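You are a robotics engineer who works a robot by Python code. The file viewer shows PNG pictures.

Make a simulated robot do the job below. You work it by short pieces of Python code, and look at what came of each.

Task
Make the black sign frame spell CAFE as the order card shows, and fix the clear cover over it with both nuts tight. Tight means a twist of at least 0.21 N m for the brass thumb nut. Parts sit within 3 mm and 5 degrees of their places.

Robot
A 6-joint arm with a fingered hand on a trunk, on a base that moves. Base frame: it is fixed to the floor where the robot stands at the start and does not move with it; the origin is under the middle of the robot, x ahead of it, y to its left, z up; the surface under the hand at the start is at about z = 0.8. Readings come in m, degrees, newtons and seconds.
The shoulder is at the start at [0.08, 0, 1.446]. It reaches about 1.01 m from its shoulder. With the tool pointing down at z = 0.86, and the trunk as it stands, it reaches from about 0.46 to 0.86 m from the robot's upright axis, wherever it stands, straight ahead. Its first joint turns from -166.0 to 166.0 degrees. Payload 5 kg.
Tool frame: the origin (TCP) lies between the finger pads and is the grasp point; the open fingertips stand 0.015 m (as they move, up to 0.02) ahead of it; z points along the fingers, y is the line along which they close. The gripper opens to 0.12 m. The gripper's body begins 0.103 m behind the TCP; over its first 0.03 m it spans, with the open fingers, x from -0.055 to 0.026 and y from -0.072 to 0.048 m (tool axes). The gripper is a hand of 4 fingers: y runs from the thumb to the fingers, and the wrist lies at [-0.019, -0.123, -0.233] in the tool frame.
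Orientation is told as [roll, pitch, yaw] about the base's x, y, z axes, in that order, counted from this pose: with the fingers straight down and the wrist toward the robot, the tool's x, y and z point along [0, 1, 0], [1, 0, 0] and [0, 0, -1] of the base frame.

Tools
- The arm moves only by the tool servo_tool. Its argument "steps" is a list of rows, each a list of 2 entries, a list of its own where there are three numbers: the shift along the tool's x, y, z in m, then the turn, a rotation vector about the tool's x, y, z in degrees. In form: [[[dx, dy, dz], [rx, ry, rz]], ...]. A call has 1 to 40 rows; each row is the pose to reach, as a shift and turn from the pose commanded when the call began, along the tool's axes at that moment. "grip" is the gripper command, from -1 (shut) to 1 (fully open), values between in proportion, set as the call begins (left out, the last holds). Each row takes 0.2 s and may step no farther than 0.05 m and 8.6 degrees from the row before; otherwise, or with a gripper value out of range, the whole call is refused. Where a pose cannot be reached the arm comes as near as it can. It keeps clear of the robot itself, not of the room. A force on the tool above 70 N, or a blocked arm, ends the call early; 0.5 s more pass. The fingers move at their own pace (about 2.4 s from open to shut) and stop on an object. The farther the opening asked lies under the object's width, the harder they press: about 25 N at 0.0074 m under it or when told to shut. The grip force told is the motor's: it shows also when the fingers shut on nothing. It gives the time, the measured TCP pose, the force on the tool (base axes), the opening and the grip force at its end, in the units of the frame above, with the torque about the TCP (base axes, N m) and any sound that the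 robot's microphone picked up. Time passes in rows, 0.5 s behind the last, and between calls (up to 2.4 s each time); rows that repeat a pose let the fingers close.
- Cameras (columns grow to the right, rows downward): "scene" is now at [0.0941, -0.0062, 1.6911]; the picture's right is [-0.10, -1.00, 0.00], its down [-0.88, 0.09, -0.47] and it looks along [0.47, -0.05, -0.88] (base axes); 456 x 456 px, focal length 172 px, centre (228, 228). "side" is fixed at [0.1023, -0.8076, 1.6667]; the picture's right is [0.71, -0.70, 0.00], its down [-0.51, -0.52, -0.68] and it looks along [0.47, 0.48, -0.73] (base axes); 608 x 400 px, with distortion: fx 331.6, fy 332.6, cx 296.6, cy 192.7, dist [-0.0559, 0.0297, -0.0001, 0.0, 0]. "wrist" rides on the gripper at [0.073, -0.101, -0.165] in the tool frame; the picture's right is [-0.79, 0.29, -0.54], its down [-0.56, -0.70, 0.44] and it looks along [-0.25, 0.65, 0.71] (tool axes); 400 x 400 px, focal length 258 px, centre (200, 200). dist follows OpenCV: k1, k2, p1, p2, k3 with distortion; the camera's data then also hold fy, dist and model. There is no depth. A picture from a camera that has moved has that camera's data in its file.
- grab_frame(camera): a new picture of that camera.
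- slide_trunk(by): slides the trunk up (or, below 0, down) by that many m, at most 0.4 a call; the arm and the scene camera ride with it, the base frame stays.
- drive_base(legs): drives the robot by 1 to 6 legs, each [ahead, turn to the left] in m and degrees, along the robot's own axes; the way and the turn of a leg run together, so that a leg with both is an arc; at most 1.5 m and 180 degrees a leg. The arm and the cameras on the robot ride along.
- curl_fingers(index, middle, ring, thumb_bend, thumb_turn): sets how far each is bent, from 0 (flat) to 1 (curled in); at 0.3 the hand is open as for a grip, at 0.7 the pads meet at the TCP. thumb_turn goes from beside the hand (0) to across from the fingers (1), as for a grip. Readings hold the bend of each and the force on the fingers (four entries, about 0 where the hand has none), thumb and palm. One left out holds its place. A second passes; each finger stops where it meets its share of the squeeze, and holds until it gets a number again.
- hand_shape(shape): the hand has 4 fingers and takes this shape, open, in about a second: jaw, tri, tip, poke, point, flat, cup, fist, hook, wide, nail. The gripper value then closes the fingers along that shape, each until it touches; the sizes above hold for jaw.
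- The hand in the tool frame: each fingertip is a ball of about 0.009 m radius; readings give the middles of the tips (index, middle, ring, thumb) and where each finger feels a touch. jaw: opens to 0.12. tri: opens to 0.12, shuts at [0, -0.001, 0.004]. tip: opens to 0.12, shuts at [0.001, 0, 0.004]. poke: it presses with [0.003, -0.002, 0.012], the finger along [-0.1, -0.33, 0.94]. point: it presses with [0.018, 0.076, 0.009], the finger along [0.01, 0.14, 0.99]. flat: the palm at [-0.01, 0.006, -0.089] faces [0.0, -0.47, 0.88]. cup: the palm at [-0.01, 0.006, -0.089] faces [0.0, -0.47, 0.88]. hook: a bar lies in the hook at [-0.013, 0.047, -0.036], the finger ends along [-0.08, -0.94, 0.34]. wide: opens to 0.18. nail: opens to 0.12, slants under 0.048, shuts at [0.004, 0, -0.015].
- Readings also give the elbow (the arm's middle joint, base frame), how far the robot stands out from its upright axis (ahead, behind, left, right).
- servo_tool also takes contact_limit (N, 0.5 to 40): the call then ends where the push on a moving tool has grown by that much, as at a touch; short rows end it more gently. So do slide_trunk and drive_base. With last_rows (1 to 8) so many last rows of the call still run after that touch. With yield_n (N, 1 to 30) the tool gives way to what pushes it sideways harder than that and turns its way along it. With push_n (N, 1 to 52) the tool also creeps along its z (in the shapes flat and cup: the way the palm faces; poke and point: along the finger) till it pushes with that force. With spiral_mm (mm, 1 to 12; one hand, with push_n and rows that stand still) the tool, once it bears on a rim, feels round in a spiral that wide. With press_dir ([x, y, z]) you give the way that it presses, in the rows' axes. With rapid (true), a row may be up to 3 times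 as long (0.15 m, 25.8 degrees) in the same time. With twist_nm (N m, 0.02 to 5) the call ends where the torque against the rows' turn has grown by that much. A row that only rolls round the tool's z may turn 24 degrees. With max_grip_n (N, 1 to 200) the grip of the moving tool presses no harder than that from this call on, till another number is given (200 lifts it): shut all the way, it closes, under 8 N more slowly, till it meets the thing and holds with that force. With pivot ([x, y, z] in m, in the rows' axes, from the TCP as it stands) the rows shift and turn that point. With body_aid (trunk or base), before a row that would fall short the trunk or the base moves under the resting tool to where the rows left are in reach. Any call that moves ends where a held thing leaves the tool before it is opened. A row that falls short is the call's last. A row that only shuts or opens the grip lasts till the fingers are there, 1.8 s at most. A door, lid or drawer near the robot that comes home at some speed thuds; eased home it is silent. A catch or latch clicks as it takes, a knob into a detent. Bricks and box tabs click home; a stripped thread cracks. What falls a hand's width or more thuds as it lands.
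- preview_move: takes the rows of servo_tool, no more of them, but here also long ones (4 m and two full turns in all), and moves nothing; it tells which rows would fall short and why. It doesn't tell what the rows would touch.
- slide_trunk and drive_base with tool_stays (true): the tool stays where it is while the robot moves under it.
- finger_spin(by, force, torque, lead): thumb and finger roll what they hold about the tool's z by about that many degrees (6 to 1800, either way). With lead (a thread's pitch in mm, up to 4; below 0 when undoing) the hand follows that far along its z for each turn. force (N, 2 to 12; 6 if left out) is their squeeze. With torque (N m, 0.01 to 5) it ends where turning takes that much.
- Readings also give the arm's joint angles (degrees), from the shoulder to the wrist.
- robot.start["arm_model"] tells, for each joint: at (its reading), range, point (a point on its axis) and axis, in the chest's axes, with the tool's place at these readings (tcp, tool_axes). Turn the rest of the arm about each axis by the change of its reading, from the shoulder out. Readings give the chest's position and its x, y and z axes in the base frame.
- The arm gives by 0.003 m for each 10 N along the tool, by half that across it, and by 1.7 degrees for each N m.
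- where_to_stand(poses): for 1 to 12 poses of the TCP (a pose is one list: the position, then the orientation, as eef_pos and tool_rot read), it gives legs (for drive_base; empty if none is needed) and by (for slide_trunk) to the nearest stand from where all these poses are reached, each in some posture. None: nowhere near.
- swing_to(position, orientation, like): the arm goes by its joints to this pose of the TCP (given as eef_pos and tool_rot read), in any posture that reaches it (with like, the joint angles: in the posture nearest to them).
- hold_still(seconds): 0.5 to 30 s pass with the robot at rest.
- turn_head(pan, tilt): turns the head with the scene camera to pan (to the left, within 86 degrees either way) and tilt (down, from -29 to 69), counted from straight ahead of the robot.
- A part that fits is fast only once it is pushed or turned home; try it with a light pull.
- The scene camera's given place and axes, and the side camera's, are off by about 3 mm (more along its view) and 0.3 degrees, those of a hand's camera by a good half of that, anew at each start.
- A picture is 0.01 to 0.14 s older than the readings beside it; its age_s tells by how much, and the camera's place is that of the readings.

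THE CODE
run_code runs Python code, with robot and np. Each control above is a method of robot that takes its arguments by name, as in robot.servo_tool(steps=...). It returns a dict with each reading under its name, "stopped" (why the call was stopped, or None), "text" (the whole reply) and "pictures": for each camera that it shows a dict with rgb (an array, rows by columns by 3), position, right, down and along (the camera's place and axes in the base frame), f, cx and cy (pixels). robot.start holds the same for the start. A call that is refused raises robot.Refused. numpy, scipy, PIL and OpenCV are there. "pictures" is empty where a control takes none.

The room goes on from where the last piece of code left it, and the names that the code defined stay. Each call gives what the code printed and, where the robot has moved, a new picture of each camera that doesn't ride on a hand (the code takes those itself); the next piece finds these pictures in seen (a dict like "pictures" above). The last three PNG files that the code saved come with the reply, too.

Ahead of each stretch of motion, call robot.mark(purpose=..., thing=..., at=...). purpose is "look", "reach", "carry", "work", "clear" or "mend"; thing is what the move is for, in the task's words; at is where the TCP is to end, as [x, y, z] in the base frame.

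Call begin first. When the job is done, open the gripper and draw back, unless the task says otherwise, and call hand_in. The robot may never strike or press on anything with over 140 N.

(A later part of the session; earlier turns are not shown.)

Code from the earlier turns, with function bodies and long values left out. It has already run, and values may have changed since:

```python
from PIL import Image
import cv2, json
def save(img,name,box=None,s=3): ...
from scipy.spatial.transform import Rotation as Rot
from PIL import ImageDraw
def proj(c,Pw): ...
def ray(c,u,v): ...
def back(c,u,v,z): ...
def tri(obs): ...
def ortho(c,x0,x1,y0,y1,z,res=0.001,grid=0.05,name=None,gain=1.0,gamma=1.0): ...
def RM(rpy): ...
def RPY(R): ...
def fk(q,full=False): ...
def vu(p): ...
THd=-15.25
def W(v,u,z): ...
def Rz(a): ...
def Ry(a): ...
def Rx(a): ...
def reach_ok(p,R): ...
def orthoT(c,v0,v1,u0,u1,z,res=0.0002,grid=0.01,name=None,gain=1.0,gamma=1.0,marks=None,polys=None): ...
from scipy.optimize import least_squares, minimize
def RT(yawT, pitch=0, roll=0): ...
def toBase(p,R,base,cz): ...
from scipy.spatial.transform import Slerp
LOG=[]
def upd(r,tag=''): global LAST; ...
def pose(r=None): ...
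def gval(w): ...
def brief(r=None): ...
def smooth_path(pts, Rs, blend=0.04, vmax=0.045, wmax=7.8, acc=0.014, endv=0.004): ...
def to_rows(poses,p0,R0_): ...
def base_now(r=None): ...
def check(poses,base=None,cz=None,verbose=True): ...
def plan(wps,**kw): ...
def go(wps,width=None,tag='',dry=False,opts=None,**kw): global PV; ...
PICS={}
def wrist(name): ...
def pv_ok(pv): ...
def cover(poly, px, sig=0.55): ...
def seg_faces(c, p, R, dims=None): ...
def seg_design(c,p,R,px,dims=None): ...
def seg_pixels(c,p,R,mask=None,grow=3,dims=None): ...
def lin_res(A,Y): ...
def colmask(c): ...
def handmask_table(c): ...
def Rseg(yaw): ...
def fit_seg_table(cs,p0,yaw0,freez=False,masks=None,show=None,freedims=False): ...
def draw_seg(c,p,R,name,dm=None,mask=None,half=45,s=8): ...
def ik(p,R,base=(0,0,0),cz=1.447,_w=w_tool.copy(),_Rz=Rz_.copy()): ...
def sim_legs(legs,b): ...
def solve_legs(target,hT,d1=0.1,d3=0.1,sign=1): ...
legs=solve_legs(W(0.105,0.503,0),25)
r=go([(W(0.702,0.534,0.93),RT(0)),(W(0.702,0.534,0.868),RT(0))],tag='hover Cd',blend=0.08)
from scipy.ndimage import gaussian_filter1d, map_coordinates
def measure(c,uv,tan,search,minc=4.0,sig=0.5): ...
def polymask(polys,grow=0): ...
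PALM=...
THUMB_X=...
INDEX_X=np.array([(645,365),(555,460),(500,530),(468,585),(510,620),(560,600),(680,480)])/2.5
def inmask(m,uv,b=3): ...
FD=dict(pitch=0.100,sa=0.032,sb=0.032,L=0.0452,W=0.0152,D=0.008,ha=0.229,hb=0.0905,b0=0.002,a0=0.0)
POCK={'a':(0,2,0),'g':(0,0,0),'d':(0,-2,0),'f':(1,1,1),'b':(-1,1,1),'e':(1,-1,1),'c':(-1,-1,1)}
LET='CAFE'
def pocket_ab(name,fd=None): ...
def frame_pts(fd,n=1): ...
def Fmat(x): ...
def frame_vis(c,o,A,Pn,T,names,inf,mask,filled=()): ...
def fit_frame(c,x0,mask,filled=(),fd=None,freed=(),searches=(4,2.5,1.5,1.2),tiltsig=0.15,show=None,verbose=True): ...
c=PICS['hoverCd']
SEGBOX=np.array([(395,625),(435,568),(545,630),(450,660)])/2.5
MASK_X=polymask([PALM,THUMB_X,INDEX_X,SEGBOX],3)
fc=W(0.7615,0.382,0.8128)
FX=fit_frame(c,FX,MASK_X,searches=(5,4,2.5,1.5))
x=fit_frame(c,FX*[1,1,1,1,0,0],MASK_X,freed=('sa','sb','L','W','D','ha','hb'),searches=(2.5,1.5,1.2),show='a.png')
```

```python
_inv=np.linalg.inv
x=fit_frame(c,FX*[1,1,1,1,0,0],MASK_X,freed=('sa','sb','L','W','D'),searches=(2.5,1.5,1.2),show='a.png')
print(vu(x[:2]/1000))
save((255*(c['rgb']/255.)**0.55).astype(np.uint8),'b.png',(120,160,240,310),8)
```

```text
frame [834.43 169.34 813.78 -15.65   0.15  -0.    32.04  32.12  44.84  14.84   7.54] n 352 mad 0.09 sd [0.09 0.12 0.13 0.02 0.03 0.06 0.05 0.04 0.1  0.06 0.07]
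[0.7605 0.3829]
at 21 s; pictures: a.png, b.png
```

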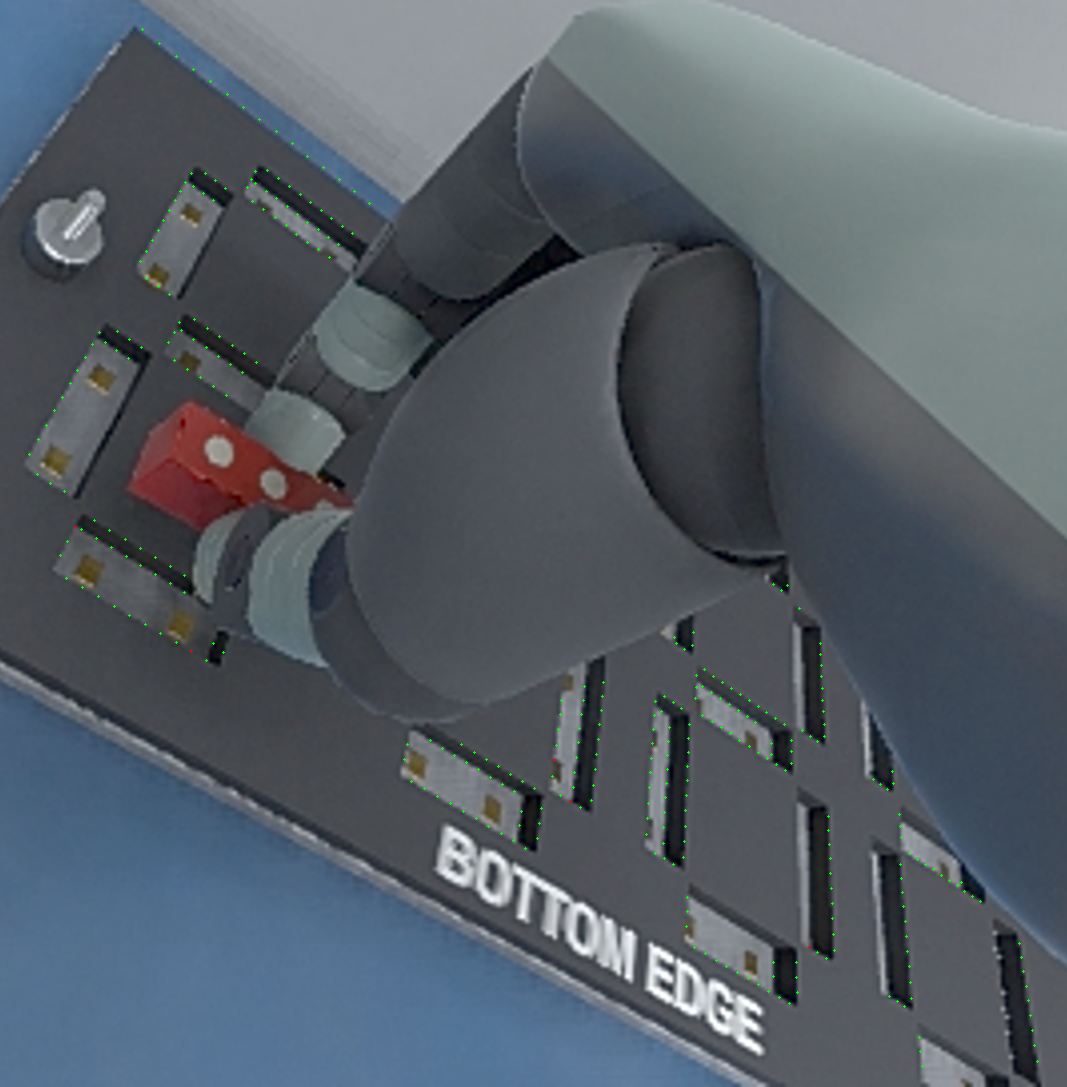

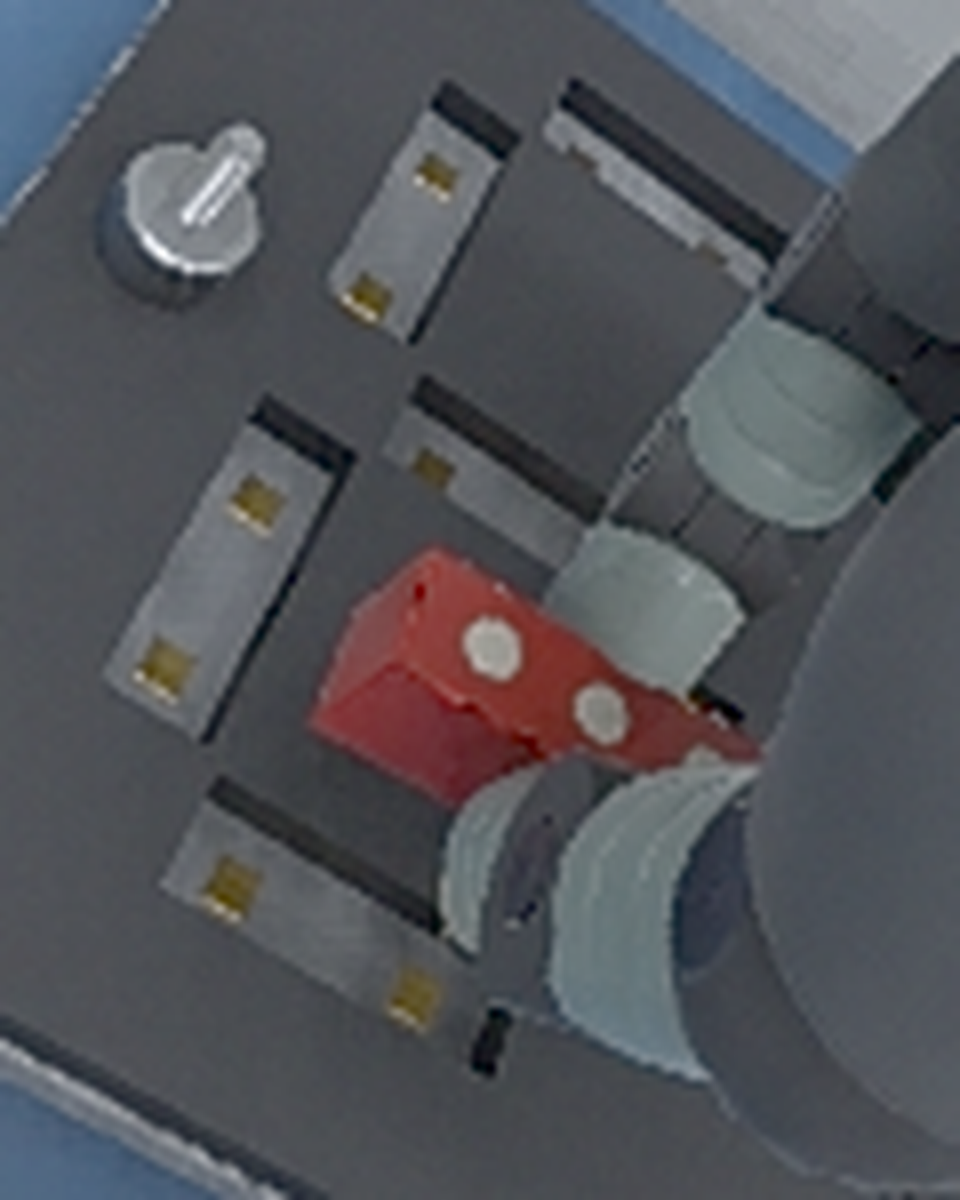

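```python
FD.update(sa=0.03205,sb=0.03205,L=0.04484,W=0.01484,D=0.0076)
# tool pose from the camera's pose (mean mount)
Ts=[(c['tcp'][1].T@(c['position']-c['tcp'][0]),c['tcp'][1].T@np.stack([c['right'],c['down'],c['along']],1)) for c in PICS.values()]
CAM_T=np.mean([t[0] for t in Ts],0);CAM_R=Rot.from_matrix([t[1] for t in Ts]).mean().as_matrix();print(CAM_T,np.std([t[0] for t in Ts],0)*1000)
def camtool(c):
    Rc=Rot.from_matrix(np.stack([c['right'],c['down'],c['along']],1)).as_matrix();R=Rc@CAM_R.T;return c['position']-R@CAM_T,R
def seg_pts(e,dims=None):
    L,Wd,H,lr,lh=dims or SD2;Pn=[];T=[];sa=np.sign(e[0]);sb=np.sign(e[1]);d=np.linalg.norm(e);k=258/d*e[2]/d
    sv=(abs(e[1])-Wd/2)/e[2]*H*k;evs=(abs(e[0])-L/2)/e[2]*H*k    # px widths of the side and end faces
    def line(a,b,n):
        a=np.array(a,float);b=np.array(b,float)
        for t in np.linspace(0,1,n+2)[1:-1]: Pn.append(a+(b-a)*t);T.append((b-a)/np.linalg.norm(b-a))
    line((-L/2,-sb*Wd/2,0),(L/2,-sb*Wd/2,0),18);line((-sa*L/2,-Wd/2,0),(-sa*L/2,Wd/2,0),5)
    if sv>2.5 or sv<0: line((-L/2,sb*Wd/2,0),(L/2,sb*Wd/2,0),12)
    if evs>2.5 or evs<0: line((sa*L/2,-Wd/2,0),(sa*L/2,Wd/2,0),4)
    if sv>2.5: line((-L/2,sb*Wd/2,-H),(L/2,sb*Wd/2,-H),18);line((-sa*L/2,sb*Wd/2,0),(-sa*L/2,sb*Wd/2,-H),4)
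    if evs>2.5: line((sa*L/2,-Wd/2,-H),(sa*L/2,Wd/2,-H),5);line((sa*L/2,-sb*Wd/2,0),(sa*L/2,-sb*Wd/2,-H),4)
    nl=len(Pn)
    for i in (-1,0,1):
        for t in np.linspace(0,2*np.pi,10,endpoint=False): Pn.append((i*0.013+lr*np.cos(t),lr*np.sin(t),lh));T.append((-np.sin(t),np.cos(t),0))
    return np.array(Pn),np.array(T),nl
SD2=[0.044,0.014,0.016,0.003,0.0003]
def fit_seg(c,p0,R0_,mask,prior=None,sig=(3,3,3,5,5,5),searches=(4,2.5,1.5,1.2),show=None,verbose=True,ledonly=False):
    # 6-dof edge fit; sig: prior spreads along the segment's own axes (mm, deg) about prior pose
    pp,Rp=prior or (p0,R0_);x=np.r_[Rp.T@(p0-pp)*1000,Rot.from_matrix(Rp.T@R0_).as_rotvec(degrees=True),0.];sig=np.r_[sig,0.3]
    def un(x): return pp+Rp@x[:3]/1000,Rp@Rot.from_rotvec(x[3:6],degrees=True).as_matrix()
    for s in searches:
        p,R=un(x);Pn,T,nl=seg_pts(R.T@(c['position']-p));N=np.zeros_like(Pn);N[nl:]=np.cross(T[nl:],[0,0,1])
        X=p+Pn@R.T;uv=proj(c,X);tan=proj(c,X+1e-4*T@R.T)-uv;tan/=np.linalg.norm(tan,axis=1)[:,None];ok=~inmask(mask,uv)
        if ledonly: ok[:nl]=False
        m,n,w,off=measure(c,uv[ok],tan[ok],s)
        def f(x):
            p,R=un(x);q=proj(c,p+(Pn+N*x[6]/1000)[ok]@R.T);r=w*((q-m)*n).sum(1);fs=max(0.3,s/4)
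            return np.r_[np.sign(r)*fs*np.sqrt(np.log1p((r/fs)**2)),0.35*x/sig]
        xs=x.copy();sol=least_squares(lambda d:f(xs+d-1),np.ones(7),diff_step=1e-3);x=xs+sol.x-1
    p,R=un(x);res=((proj(c,p+(Pn+N*x[6]/1000)[ok]@R.T)-m)*n).sum(1)[w>0];cov=np.linalg.pinv(sol.jac.T@sol.jac)*0.35**2
    if verbose: print('seg',x.round(2),'n',len(res),'mad',np.median(np.abs(res)).round(3),'sd',np.sqrt(np.diag(cov)).round(2))
    if show is not None:
        S=10;ce=proj(c,p-0.006*R[:,2]).round().astype(int);box=np.r_[ce-42,ce+42]
        I=Image.fromarray((255*(c['rgb']/255.)**0.6).astype(np.uint8)).crop(tuple(box)).resize((84*S,84*S),Image.BICUBIC);D=ImageDraw.Draw(I)
        t,sd,e,leds=seg_faces(c,p,R)
        for q in [t,sd,e]+leds:
            if q is not None: pts=[tuple((a-box[:2])*S) for a in q];D.line(pts+pts[:1],fill=(0,255,0))
        for b in m[w>0]:
            a=(b-box[:2])*S;D.ellipse([a[0]-2,a[1]-2,a[0]+2,a[1]+2],fill=(0,255,255))
        I.save(show)
    return p,R
SEG_X=np.array([[1,0,0],[0,-1,0],[0,0,-1.]])   # crosswise: long axis = tool x, up = -tool z
MTH_X=polymask([PALM,THUMB_X],2)
for k in ['gripR1','liftR1','afterdrive','hoverCd']:
    c=PICS[k];pt,Rt=camtool(c)
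    p,R=fit_seg(c,pt+Rt@[0.001,0.0015,0.0005],Rt@SEG_X,MTH_X,show='a.png' if k=='hoverCd' else 'b.png' if k=='liftR1' else None)
    print(k,Rt.T@(p-pt)*1000,Rot.from_matrix(Rt.T@R@SEG_X.T).as_rotvec(degrees=True),p)
for k in ['start_tip','hoverR1','preR1']:
    c=PICS[k];pt,Rt=camtool(c)
    p,R=fit_seg(c,np.array([0.4594,0.3779,0.816]),Rseg(-15.4),polymask([PALM]+([np.array([(505,860),(520,825),(560,810),(640,810),(640,950),(520,910)])/3] if k!='start_tip' else []),2),sig=(5,5,5,0.1,0.1,5),show='c.png')
    print(k,p,RPY(R@SEG_X.T))
```

```text
[ 0.0717 -0.1018 -0.1645] [0.7679 0.4777 1.1823]
seg [ 0.38 -0.67  1.31  6.89 -0.31  3.41  0.02] n 61 mad 0.111 sd [0.27 0.5  0.78 0.77 0.65 0.58 0.07]
gripR1 [ 1.379   2.1687 -0.8111] [ 6.8891  0.3089 -3.4055] [0.4623 0.3784 0.8188]
seg [ 0.24 -1.06  0.7   6.18  0.26  3.33 -0.01] n 60 mad 0.11 sd [0.27 0.5  0.78 0.73 0.67 0.58 0.08]
liftR1 [ 1.2412  2.5604 -0.2025] [ 6.1764 -0.2581 -3.3251] [0.4659 0.3775 0.9264]
seg [ 0.64 -0.76  0.57  4.7  -1.01  2.23  0.02] n 62 mad 0.126 sd [0.33 0.61 0.93 0.81 0.8  0.65 0.08]
afterdrive [ 1.6384  2.265  -0.0749] [ 4.705   1.0114 -2.2321] [0.6051 0.9233 0.925 ]
seg [ 1.72  0.57  3.04  4.73 -0.92  2.42 -0.04] n 63 mad 0.152 sd [0.29 0.51 0.82 0.8  0.72 0.61 0.07]
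hoverCd [ 2.7233  0.9275 -2.5376] [ 4.7315  0.9191 -2.4187] [0.8205 0.3329 0.8691]
seg [ 0.9  -0.58 -0.24  0.    0.   -0.03 -0.06] n 53 mad 0.103 sd [0.25 0.69 2.64 0.1  0.1  0.46 0.09]
start_tip [0.4602 0.3786 0.8158] [ -0.001    0.0036 -15.4259]
seg [ 0.72  0.86  2.13 -0.   -0.01  0.36 -0.  ] n 68 mad 0.1 sd [0.29 0.5  1.02 0.1  0.1  0.4  0.08]
hoverR1 [0.4588 0.3788 0.8181] [  0.0065  -0.0016 -15.0399]
seg [ 0.86  2.22  2.06  0.01 -0.01  0.11 -0.01] n 73 mad 0.097 sd [0.26 0.42 0.69 0.1  0.1  0.31 0.06]
preR1 [0.4575 0.3793 0.8181] [  0.0053   0.0086 -15.2869]
at 21 s; pictures: b.png, a.png, c.png
```

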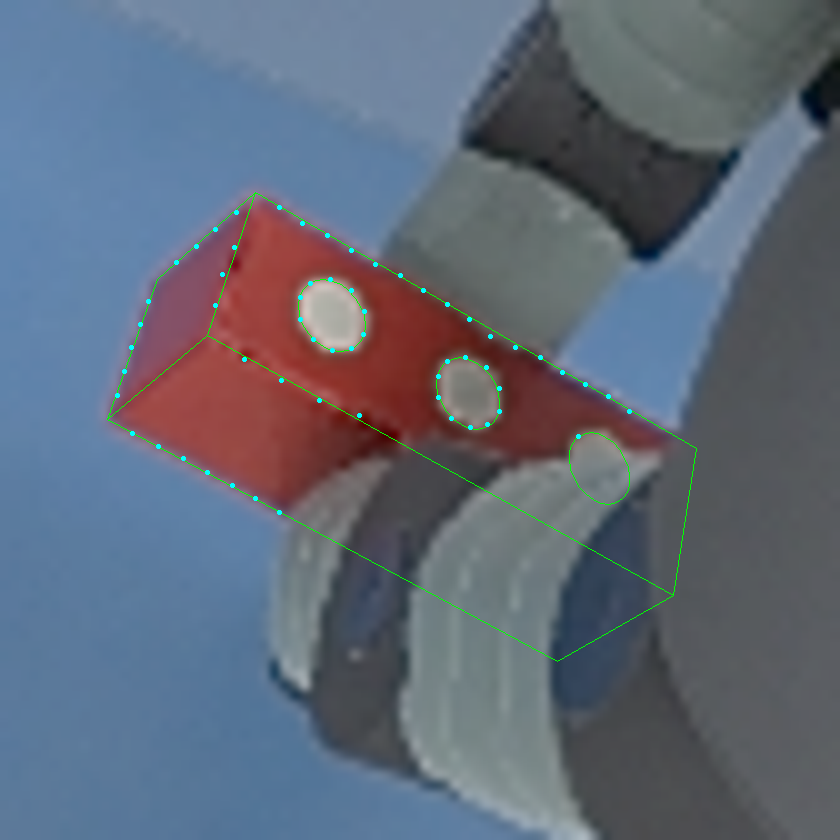

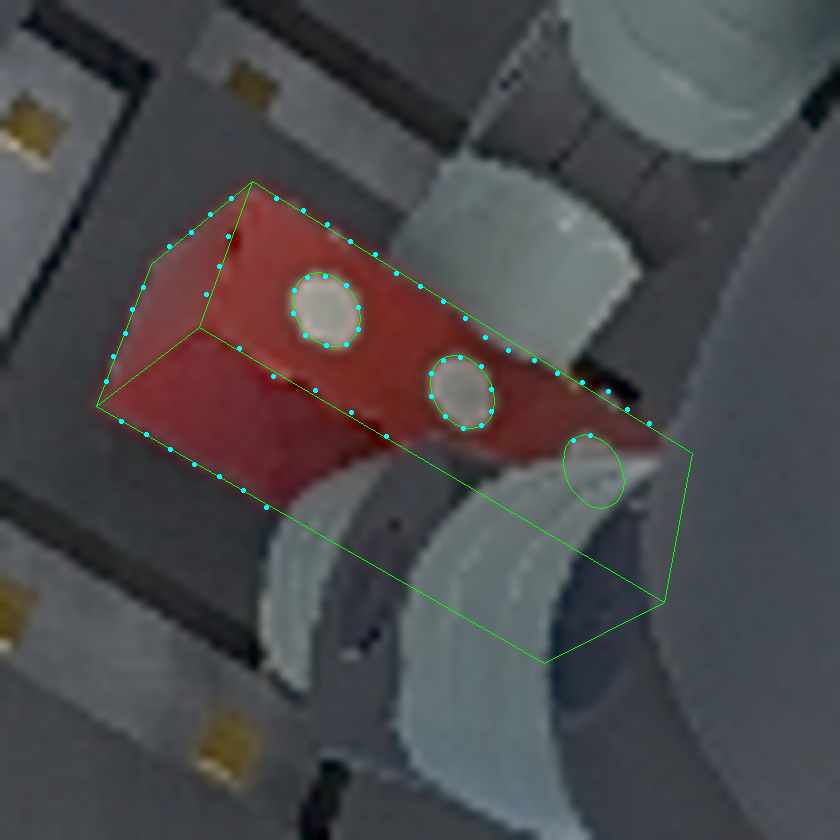

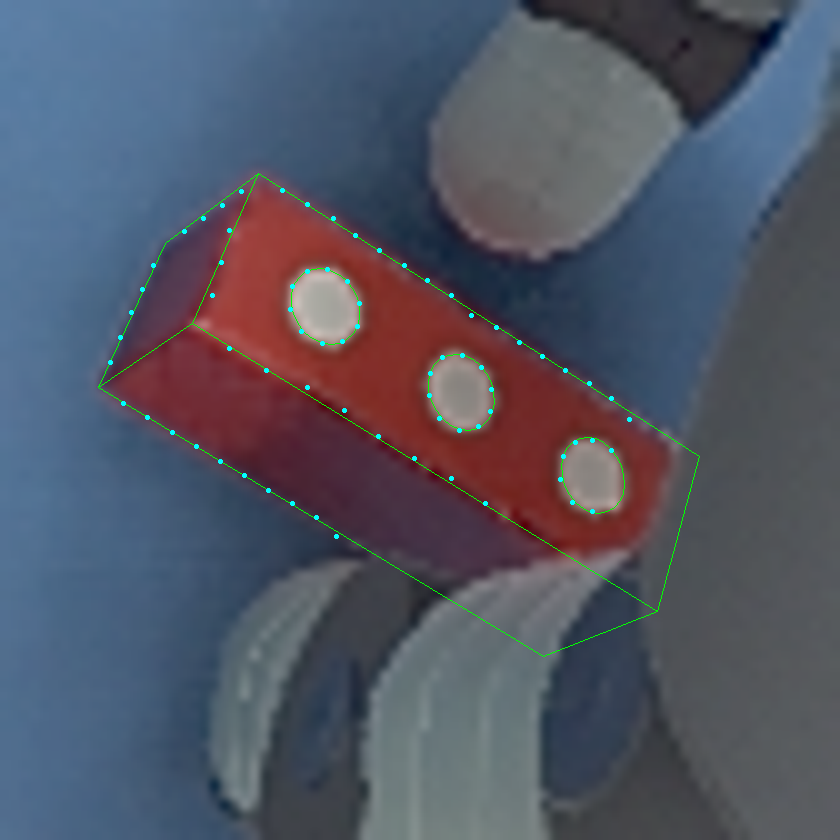

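```python
FILLED=[]
def seg_sil(c,p,R):
    X=np.array([p+R@[a*0.022,b*0.007,h] for a in (-1,1) for b in (-1,1) for h in (0,-0.016)]);return cv2.convexHull(proj(c,X).astype(np.float32))[:,0]
def pocket_pose(name,fx):
    o,A=Fmat(fx);a,b,vert=pocket_ab(name);return o+A@[a,b,0],(A[:,1] if vert else A[:,0]),A[:,2]
def seated(name,fx):
    p,ax,up=pocket_pose(name,fx);return p+up*(0.016-FD['D']),np.stack([ax,np.cross(up,ax),up],1)
def frame_mask(c,polys,fx,segs=()):
    return polymask(list(polys)+[seg_sil(c,*s) for s in segs]+[seg_sil(c,*seated(n,fx)) for n in FILLED],3)
def inhand(c,H,mask,zsig=0.5,show=None,searches=(4,2.5,1.5,1.2)):
    # H: dict with prior pose in the tool frame ('p0','R0') and the last estimate ('p','R')
    pt,Rt=camtool(c)
    p,R=fit_seg(c,pt+Rt@H['p'],Rt@H['R'],mask,prior=(pt+Rt@H['p0'],Rt@H['R0']),sig=(3,3,zsig,6,4,5),show=show,searches=searches)
    H['p']=Rt.T@(p-pt);H['R']=Rt.T@R
    print('  in hand',(H['p']*1000).round(2),Rot.from_matrix(H['R']@H['R0'].T).as_rotvec(degrees=True).round(2));return p,R
def rel(name,fx,p,R,Rt):
    # bottom middle of the segment against the pocket's rim; dx, dy point to the side that the camera looks towards
    pc,ax,up=pocket_pose(name,fx);look=Rt@[-0.6,0.8,0];dx=ax*np.sign(ax@look);dy=np.cross(up,ax);dy*=np.sign(dy@look)
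    B=np.stack([dx,dy,up],1);bt=p-0.016*R[:,2];lx=R[:,0]*np.sign(R[:,0]@dx);ly=R[:,1]*np.sign(R[:,1]@dy)
    return B.T@(bt-pc)*1000,np.degrees([-np.arcsin(lx@up),-np.arcsin(ly@up),np.arcsin(lx@dy)]),B,pc
def aim(name,fx,H,Rt,s,phi=1.5,rho=4.5):
    # tool pose that puts the held segment's bottom middle at s (mm), leading end low by phi, leading edge low by rho
    R=Rt@H['R'];_,_,B,pc=rel(name,fx,np.zeros(3),R,Rt);dx,dy,up=B.T
    lx=dx*np.cos(np.radians(phi))-up*np.sin(np.radians(phi));ly=dy*np.cos(np.radians(rho))-up*np.sin(np.radians(rho));ly-=lx*(ly@lx);ly/=np.linalg.norm(ly)
    lx*=np.sign(R[:,0]@dx);ly*=np.sign(R[:,1]@dy);Rs=np.stack([lx,ly,np.cross(lx,ly)],1)
    Rn=Rs@H['R'].T;ps=pc+B@np.array(s)/1000+0.016*Rs[:,2];return ps-Rn@H['p'],Rn
H=dict(p0=np.array([0.001,0.0018,-0.0003]),R0=SEG_X.copy());H['p']=H['p0'].copy();H['R']=Rot.from_rotvec([5,0,-2.5],degrees=True).as_matrix()@SEG_X
c=PICS['hoverCd'];ps,Rs=inhand(c,H,MTH_X)
FX=fit_frame(c,FX*[1,1,1,1,0,0],frame_mask(c,[PALM,THUMB_X,INDEX_X],FX,[(ps,Rs)]),searches=(2.5,1.5,1.2))
pt,Rt=camtool(c);print(rel('Cd',FX,ps,Rs,Rt)[:2])
GATE=(-3.5,-4.5,6)
pn,Rn=aim('Cd',FX,H,Rt,GATE);print(vu(pn),pn[2],RPY(Rn))
def go_rel(pt,Rt,wps,tag='',opts=None,width=None,**kw):
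    poses=smooth_path([pt]+[w[0] for w in wps],[Rt]+[w[1] for w in wps],**kw);rows=to_rows(poses,pt,Rt);check(poses)
    pv=robot.preview_move(steps=rows)
    if not pv_ok(pv): print(pv['text']);raise RuntimeError('preview says rows fall short')
    o=dict(opts or {})
    if width is not None: o['grip']=gval(width)
    r=upd(robot.servo_tool(steps=rows,**o),tag);brief();return r
r=go_rel(pt,Rt,[(aim('Cd',FX,H,Rt,(-6,-8,14))[0],Rn),(pn,Rn)],tag='gate Cd',acc=0.008,endv=0.002,blend=0.006)
c=wrist('gateCd');ps,Rs=inhand(c,H,MTH_X,show='a.png')
FX2=fit_frame(c,FX,frame_mask(c,[PALM,THUMB_X,INDEX_X],FX,[(ps,Rs)]),show='b.png')
pt,Rt=camtool(c);print(rel('Cd',FX2,ps,Rs,Rt)[:2])
```

```text
seg [ 1.08 -0.24  0.4   5.36 -1.83  2.77 -0.  ] n 63 mad 0.155 sd [0.17 0.29 0.45 0.8  0.75 0.63 0.08]
  in hand [ 2.08  2.04 -0.7 ] [ 5.36  1.83 -2.77]
frame [834.33 169.42 813.91 -15.62   0.18  -0.09] n 353 mad 0.086 sd [0.04 0.07 0.06 0.02 0.02 0.04]
(array([-3.7235,  6.3838, 37.0413]), array([1.8579, 5.4287, 3.0192]))
[0.6919 0.5344] 0.8355098612725779 [ -0.2305  -0.9131 -18.3286]
rows 5 j1 29.0 30.0 j6max 68.0 j4 99.0 101.0 rho 0.394 0.408 front rho 0.394 dmax 0.549
t 22.7 vu [0.691  0.5327] z 0.8391 rot [-0.4, -1.0, -18.4] F [0.2, -0.3, 0.1] w 0.0128 gf 8.1 stop None snd []
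seg [ 0.98 -0.33  0.22  4.95 -1.14  2.23  0.02] n 64 mad 0.169 sd [0.18 0.3  0.45 0.9  0.89 0.69 0.08]
  in hand [ 1.98  2.13 -0.52] [ 4.95  1.14 -2.23]
frame [835.07 168.22 814.61 -15.57   0.14   0.01] n 231 mad 0.08 sd [0.05 0.08 0.06 0.03 0.04 0.05]
(array([-2.3986, -4.7068,  6.5669]), array([ 0.6586,  4.0757, -0.5963]))
at 23 s; pictures: scene, side, a.png, b.png
```

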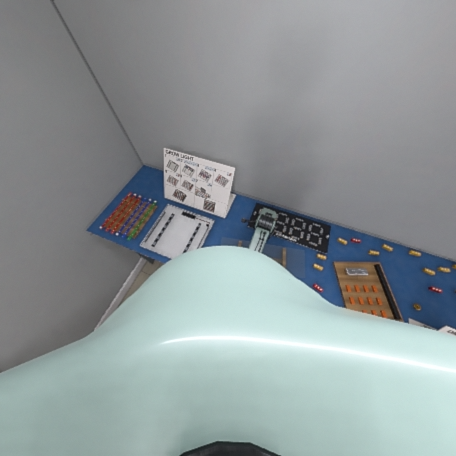

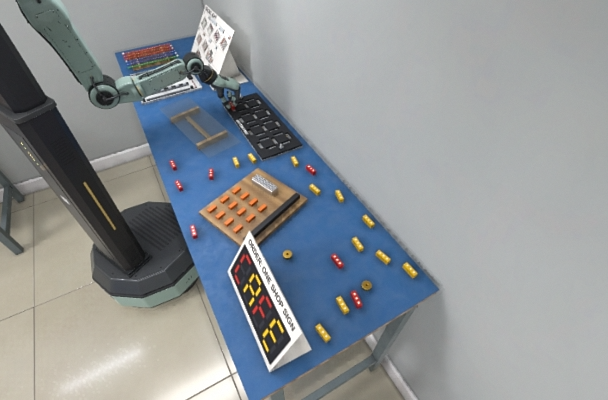

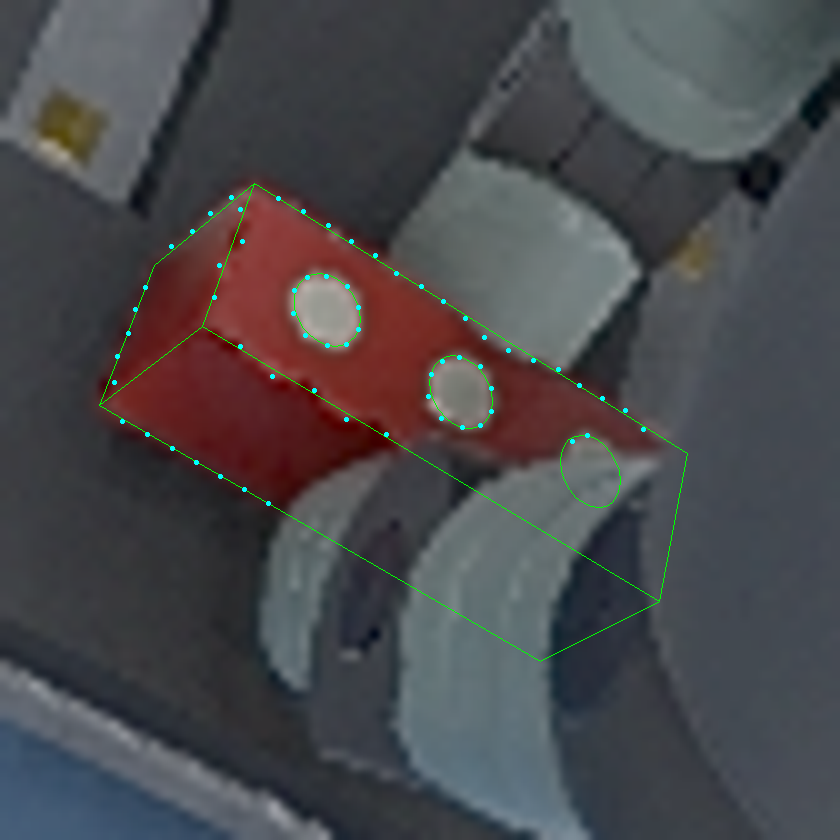

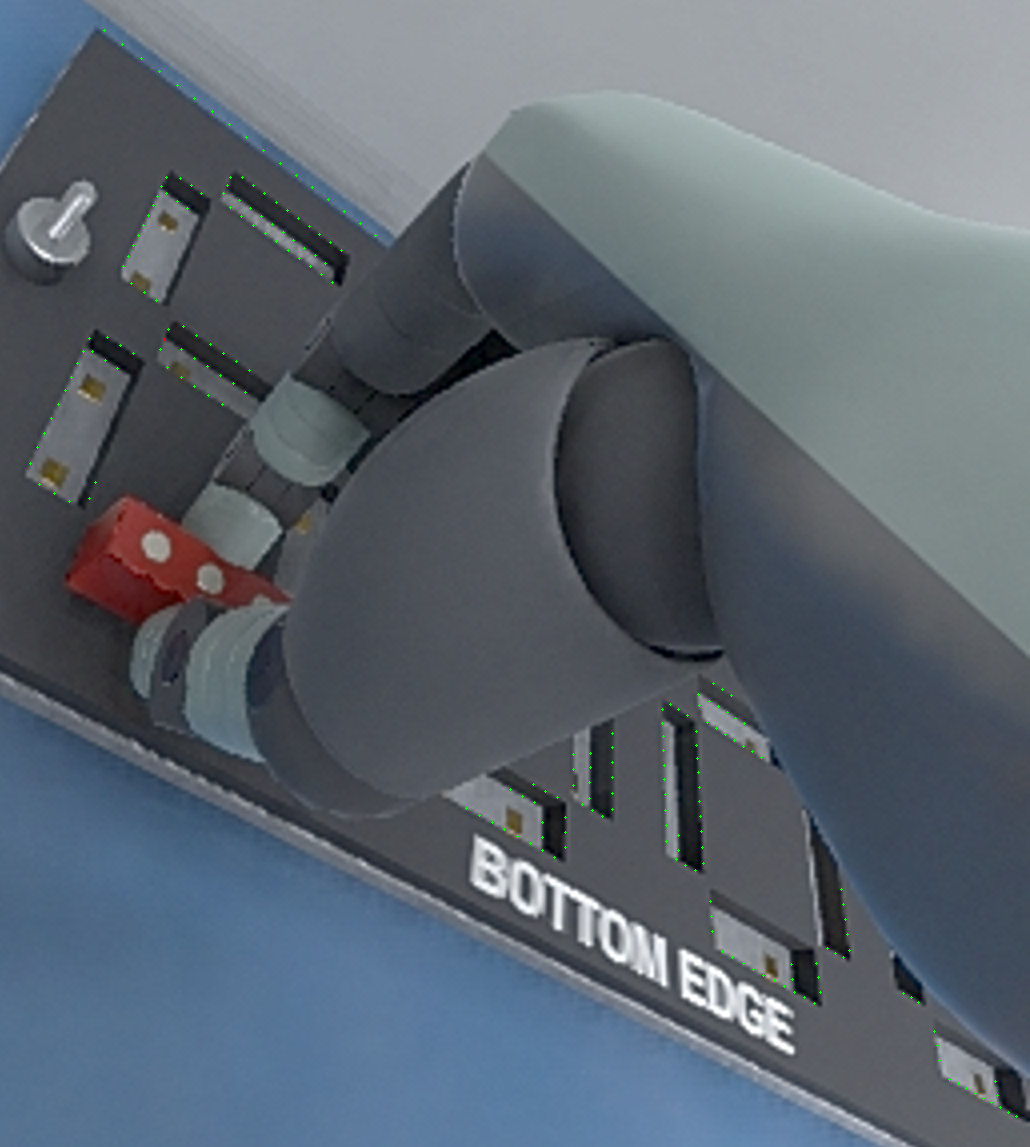

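```python
def insert_rows(name,fx,H,pt,Rt,way,step=0.0012,phi=1.5,rho=4.5):
    W_=[aim(name,fx,H,Rt,s,phi,rho) for s in way];poses=[];prev=(pt,Rt)
    for i,(p,R) in enumerate(W_):
        n=max(1,int(np.ceil(np.linalg.norm(p-prev[0])/(step*(2.2 if i==0 else 1)))));sl=Slerp([0,1],Rot.from_matrix([prev[1],R]))
        poses+=[(prev[0]+(p-prev[0])*k/n,sl(k/n).as_matrix()) for k in range(1,n+1)];prev=(p,R)
    return to_rows(poses,pt,Rt)
WAY=[(-1.8,-2.0,1.8),(-0.9,-0.9,0.2),(0.9,0.9,-1.8),(0.2,0.2,-3.5)]
rows=insert_rows('Cd',FX2,H,pt,Rt,WAY);print(len(rows),np.round(rows[-1],4))
r=upd(robot.servo_tool(steps=rows,contact_limit=6),'insert Cd');print(r['text'])
c=wrist('inCd');pt,Rt=camtool(c);H2=dict(H);ps,Rs=inhand(c,H2,MTH_X,show='a.png')
FX3=fit_frame(c,FX2,frame_mask(c,[PALM,THUMB_X,INDEX_X],FX,[(ps,Rs)]))
print(rel('Cd',FX3,ps,Rs,Rt)[:2]);print(rel('Cd',FX3,pt+Rt@H['p'],Rt@H['R'],Rt)[:2])
save((255*(c['rgb']/255.)**0.55).astype(np.uint8),'b.png',(130,195,240,305),9)
```

```text
10 [[-0.0025  0.005   0.0102]
 [ 0.4528  0.8314 -0.5961]]
time_s: 25.6
eef_pos: [0.8102, 0.3274, 0.8318]
tool_rot: [0.5, -0.6, -17.8]
force: [0.1, 0.6, 1.4]
torque: [-0.01, 0.02, 0.01]
gripper_width: 0.013
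grip_force: 8.2
shape: tip
bend: [0.66, 1.0, 1.0, 0.67, 1.0]
finger forces: [6.8, 0.1, 0.1, 0.1, 6.9, 0.0]
fingertips: [[0.0016, 0.0153, 0.0037], [-0.0102, -0.003, -0.0694], [-0.0327, -0.0057, -0.0783], [0.0012, -0.0132, 0.0032]]
touch: [[0.0024, 0.0094, 0.0043], -, -, [0.001, -0.005, 0.0029]]
joint angles: [30.4, 3.1, 0.0, 97.0, 0.9, -62.7, -0.8]
elbow: [0.362, 0.4563, 1.0412]
joints allow a turn about the tool's z of: [160.0, -160.0]
trunk travel left (down, up): [-0.725, 0.115]
robot x, y, heading: [0.2233, 0.4571, 11.7]
stands out: [0.597, 0.296, 0.338, 0.338]
chest position: [0.2253, 0.4588, 1.4456]
chest axes: [[0.979, 0.204, 0.0002], [-0.204, 0.979, -0.0001], [-0.0002, 0.0001, 1.0]]
head pan, tilt: [-5.6, 62.0]
stopped in row 10: the force on the tool changed by as much as was asked; the commanded pose now lies on the row's line, as far along as the tool got
seg [ 1.22 -0.31  0.25  4.46  0.64  1.53 -0.01] n 64 mad 0.136 sd [0.18 0.29 0.45 0.95 0.75 0.61 0.07]
  in hand [ 2.22  2.11 -0.55] [ 4.46 -0.64 -1.53]
frame [835.31 169.1  816.03 -15.71   0.08  -0.01] n 217 mad 0.076 sd [0.05 0.08 0.06 0.04 0.05 0.05]
(array([ 0.8231, -0.7044,  0.1144]), array([-0.2425,  4.0023, -0.6624]))
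(array([ 0.563 , -0.8237,  0.1044]), array([ 1.5716,  4.456 , -0.0266]))
at 26 s; pictures: scene, side, a.png, b.png
```

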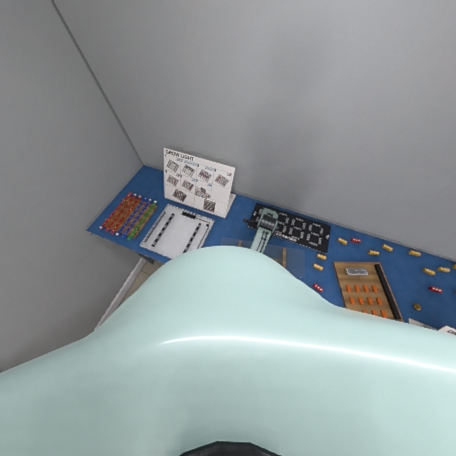

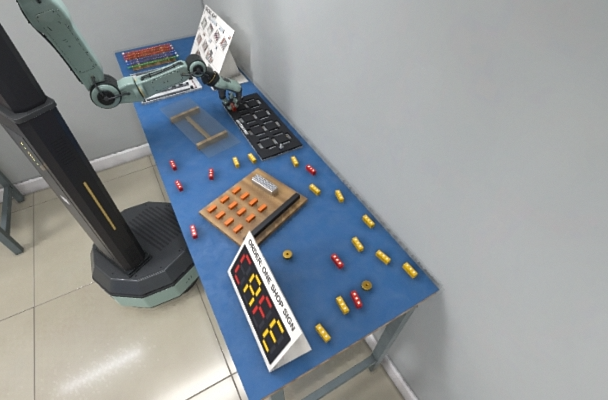

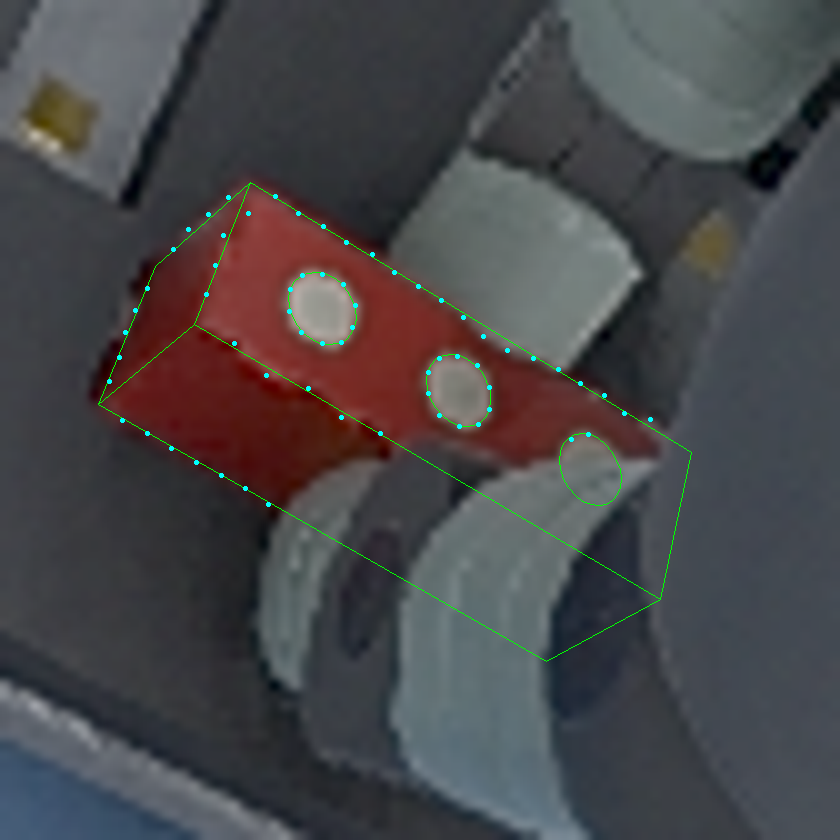

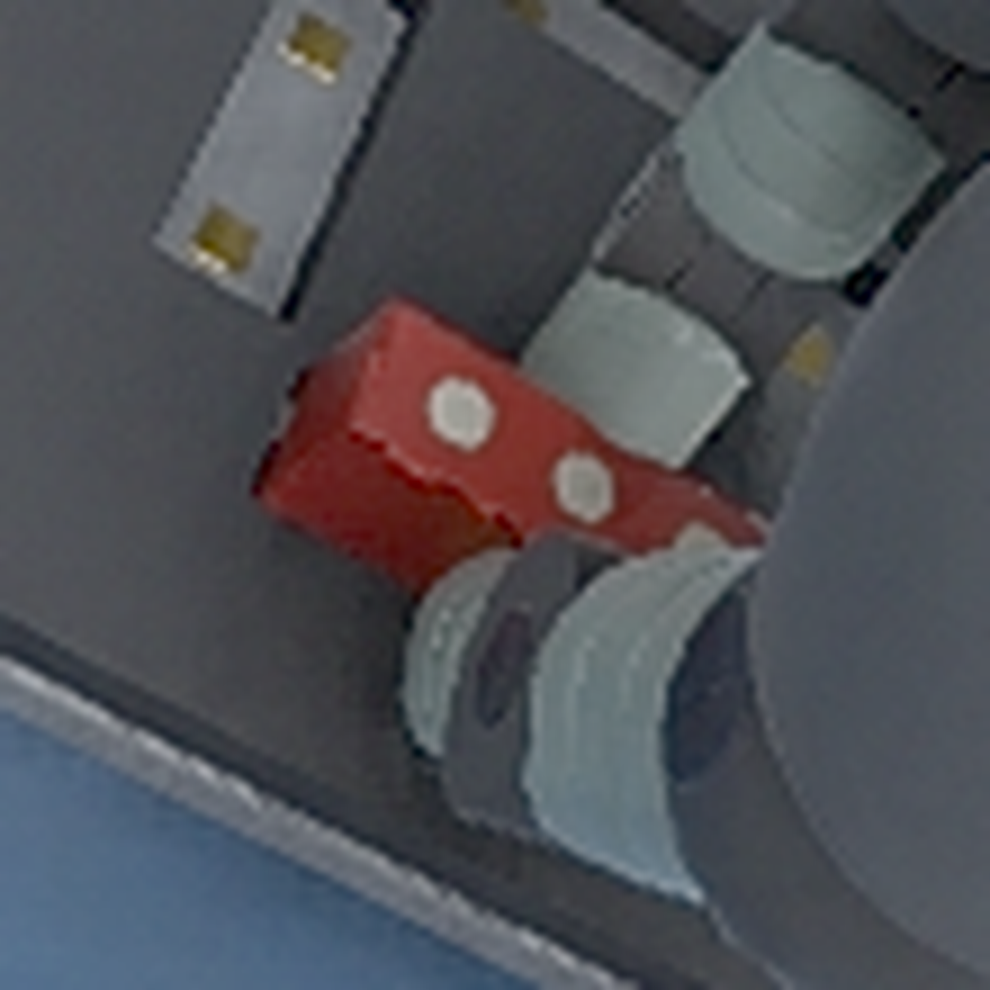

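```python
def insert_rows(name,fx,H,pt,Rt,way):
    poses=[];prev=(pt,Rt)
    for s in way:
        p,R=aim(name,fx,H,Rt,s[:3],s[3],s[4]);n=s[5];sl=Slerp([0,1],Rot.from_matrix([prev[1],R]))
        poses+=[(prev[0]+(p-prev[0])*k/n,sl(k/n).as_matrix()) for k in range(1,n+1)];prev=(p,R)
    return to_rows(poses,pt,Rt)
H=H2
WAY=[(-1.2,-1.2,0.8,3.5,7,3),(1.0,1.0,0.5,3.5,7,3),(0.8,0.8,-1.5,2,5.5,3),(0.3,0.3,-3.3,1,4.5,2)]
robot.mark(purpose='mend',thing='red segment that stopped on the rim of its pocket',at=[float(x) for x in aim('Cd',FX3,H,Rt,(0,0,-3.3))[0]])
rows=insert_rows('Cd',FX3,H,pt,Rt,[(-1.5,-2.2,3.5,2.5,6,2),(-2.6,-3.0,3.8,3.5,7,1)]+WAY)
r=upd(robot.servo_tool(steps=rows,contact_limit=7),'insert Cd 2');brief();print(r['text'][-200:])
c=wrist('inCd2');pt,Rt=camtool(c);H2=dict(H);ps,Rs=inhand(c,H2,MTH_X,show='a.png')
FX3=fit_frame(c,FX2,frame_mask(c,[PALM,THUMB_X,INDEX_X],FX,[(ps,Rs)]))
print(rel('Cd',FX3,ps,Rs,Rt)[:2]);print(rel('Cd',FX3,pt+Rt@H['p'],Rt@H['R'],Rt)[:2])
save((255*(c['rgb']/255.)**0.55).astype(np.uint8),'b.png',(130,195,240,305),9)
```

```text
t 28.8 vu [0.698  0.5276] z 0.8304 rot [3.1, 0.9, -16.9] F [-0.2, 1.8, 2.3] w 0.0092 gf 8.0 stop stopped in row 13: the force on the tool changed by as much as was asked; the commanded pose now lies on the row's line, as far along as the tool got snd []
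0.0005, 0.0003, 1.0]]
head pan, tilt: [-5.6, 62.0]
stopped in row 13: the force on the tool changed by as much as was asked; the commanded pose now lies on the row's line, as far along as the tool got
seg [ 1.48  1.22  0.12  4.14 -2.55  1.49  0.04] n 59 mad 0.16 sd [0.18 0.32 0.46 0.9  0.83 0.75 0.08]
  in hand [ 2.48  0.58 -0.42] [ 4.14  2.55 -1.49]
frame [833.67 168.11 815.74 -15.73  -0.08  -0.17] n 212 mad 0.085 sd [0.06 0.07 0.06 0.04 0.06 0.06]
(array([ 0.2552, -0.1677,  0.5487]), array([5.8169, 5.1068, 0.1278]))
(array([1.44  , 1.2601, 0.5812]), array([2.6398, 5.4799, 0.3375]))
at 29 s; pictures: scene, side, a.png, b.png
```

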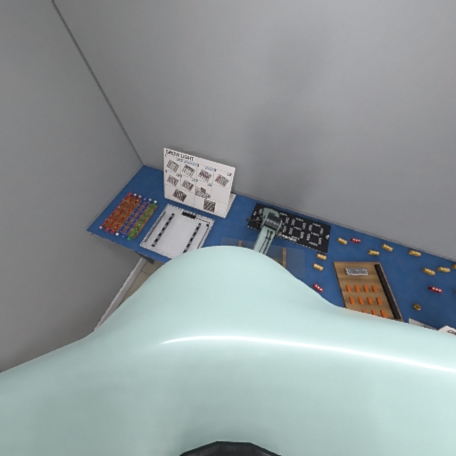

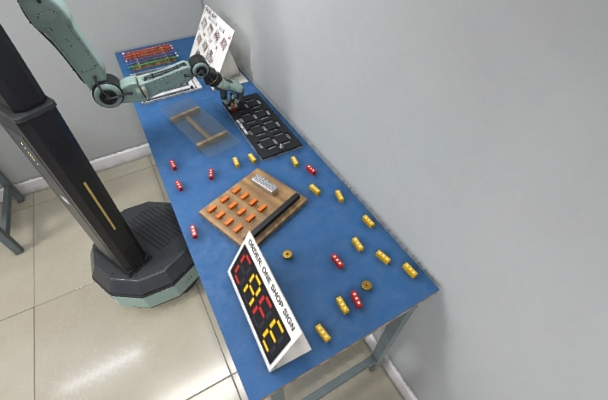

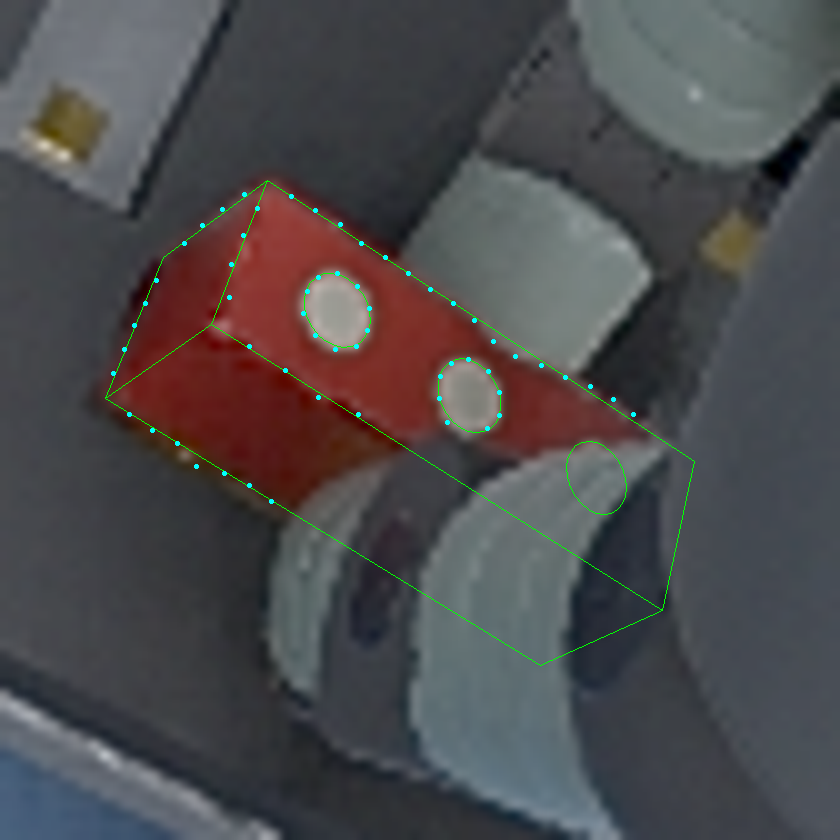

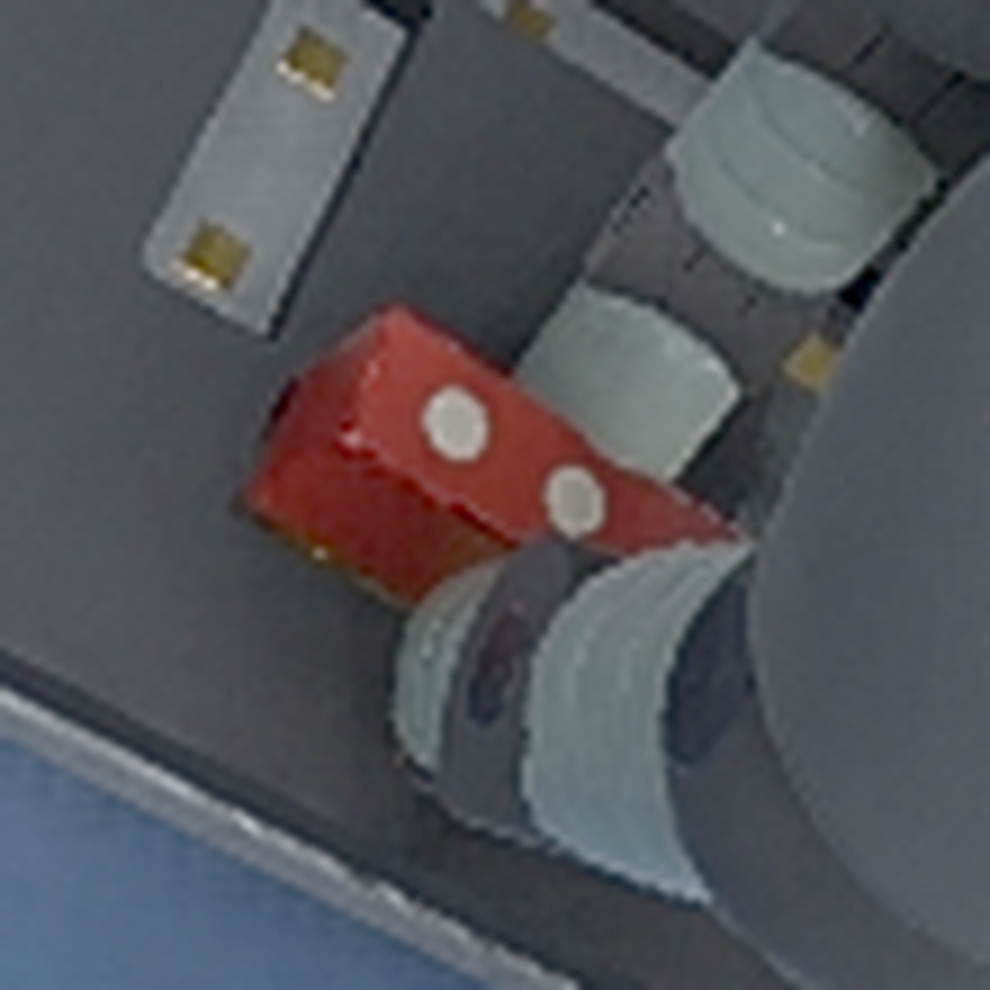

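```python
print(r['text'])
def overlay(c,fx,name,segs,fn,half=50,S=10):
    pc,ax,up=pocket_pose(name,fx);ay=np.cross(up,ax);ce=proj(c,pc+0.005*up).round().astype(int);box=np.r_[ce-half,ce+half]
    I=Image.fromarray((255*(c['rgb']/255.)**0.5).astype(np.uint8)).crop(tuple(box)).resize((2*half*S,2*half*S),Image.BICUBIC);D=ImageDraw.Draw(I)
    q=proj(c,[pc+a*FD['L']/2*ax+b*FD['W']/2*ay for a,b in ((1,1),(1,-1),(-1,-1),(-1,1),(1,1))]);D.line([tuple((a-box[:2])*S) for a in q],fill=(0,255,255))
    for p,R in segs:
        t,sd,e,leds=seg_faces(c,p,R)
        for q in [t,sd,e]+leds:
            if q is not None: pts=[tuple((a-box[:2])*S) for a in q];D.line(pts+pts[:1],fill=(0,255,0))
    I.save(fn)
overlay(c,FX3,'Cd',[(ps,Rs)],'a.png')
ims=[Image.fromarray((255*(PICS[k]['rgb']/255.)**0.55).astype(np.uint8)).crop((150,195,230,300)).resize((640,840),Image.BICUBIC) for k in ('gateCd','inCd','inCd2')]
I=Image.new('RGB',(1920,840));[I.paste(m,(640*i,0)) for i,m in enumerate(ims)];I.save('b.png')
```

```text
time_s: 28.8
eef_pos: [0.8122, 0.3254, 0.8304]
tool_rot: [3.1, 0.9, -16.9]
force: [-0.2, 1.8, 2.3]
torque: [0.03, -0.07, 0.01]
gripper_width: 0.0092
grip_force: 8.0
shape: tip
bend: [0.66, 1.0, 1.0, 0.68, 1.0]
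finger forces: [8.4, 0.0, 0.0, 0.1, 7.5, 0.0]
fingertips: [[0.0015, 0.0144, 0.0051], [-0.0102, -0.003, -0.0694], [-0.0327, -0.0057, -0.0783], [0.0009, -0.0127, 0.004]]
touch: [[0.0038, 0.0093, 0.0072], -, -, [0.0013, -0.0066, 0.0034]]
joint angles: [32.5, 4.5, 0.0, 95.6, 5.3, -64.4, -3.5]
elbow: [0.3691, 0.4489, 1.0427]
joints allow a turn about the tool's z of: [160.0, -140.0]
trunk travel left (down, up): [-0.725, 0.115]
robot x, y, heading: [0.2233, 0.4571, 11.7]
stands out: [0.599, 0.296, 0.338, 0.338]
chest position: [0.2249, 0.459, 1.4457]
chest axes: [[0.979, 0.2041, 0.0005], [-0.2041, 0.979, -0.0004], [-0.0005, 0.0003, 1.0]]
head pan, tilt: [-5.6, 62.0]
stopped in row 13: the force on the tool changed by as much as was asked; the commanded pose now lies on the row's line, as far along as the tool got
at 29 s; pictures: a.png, b.png
```

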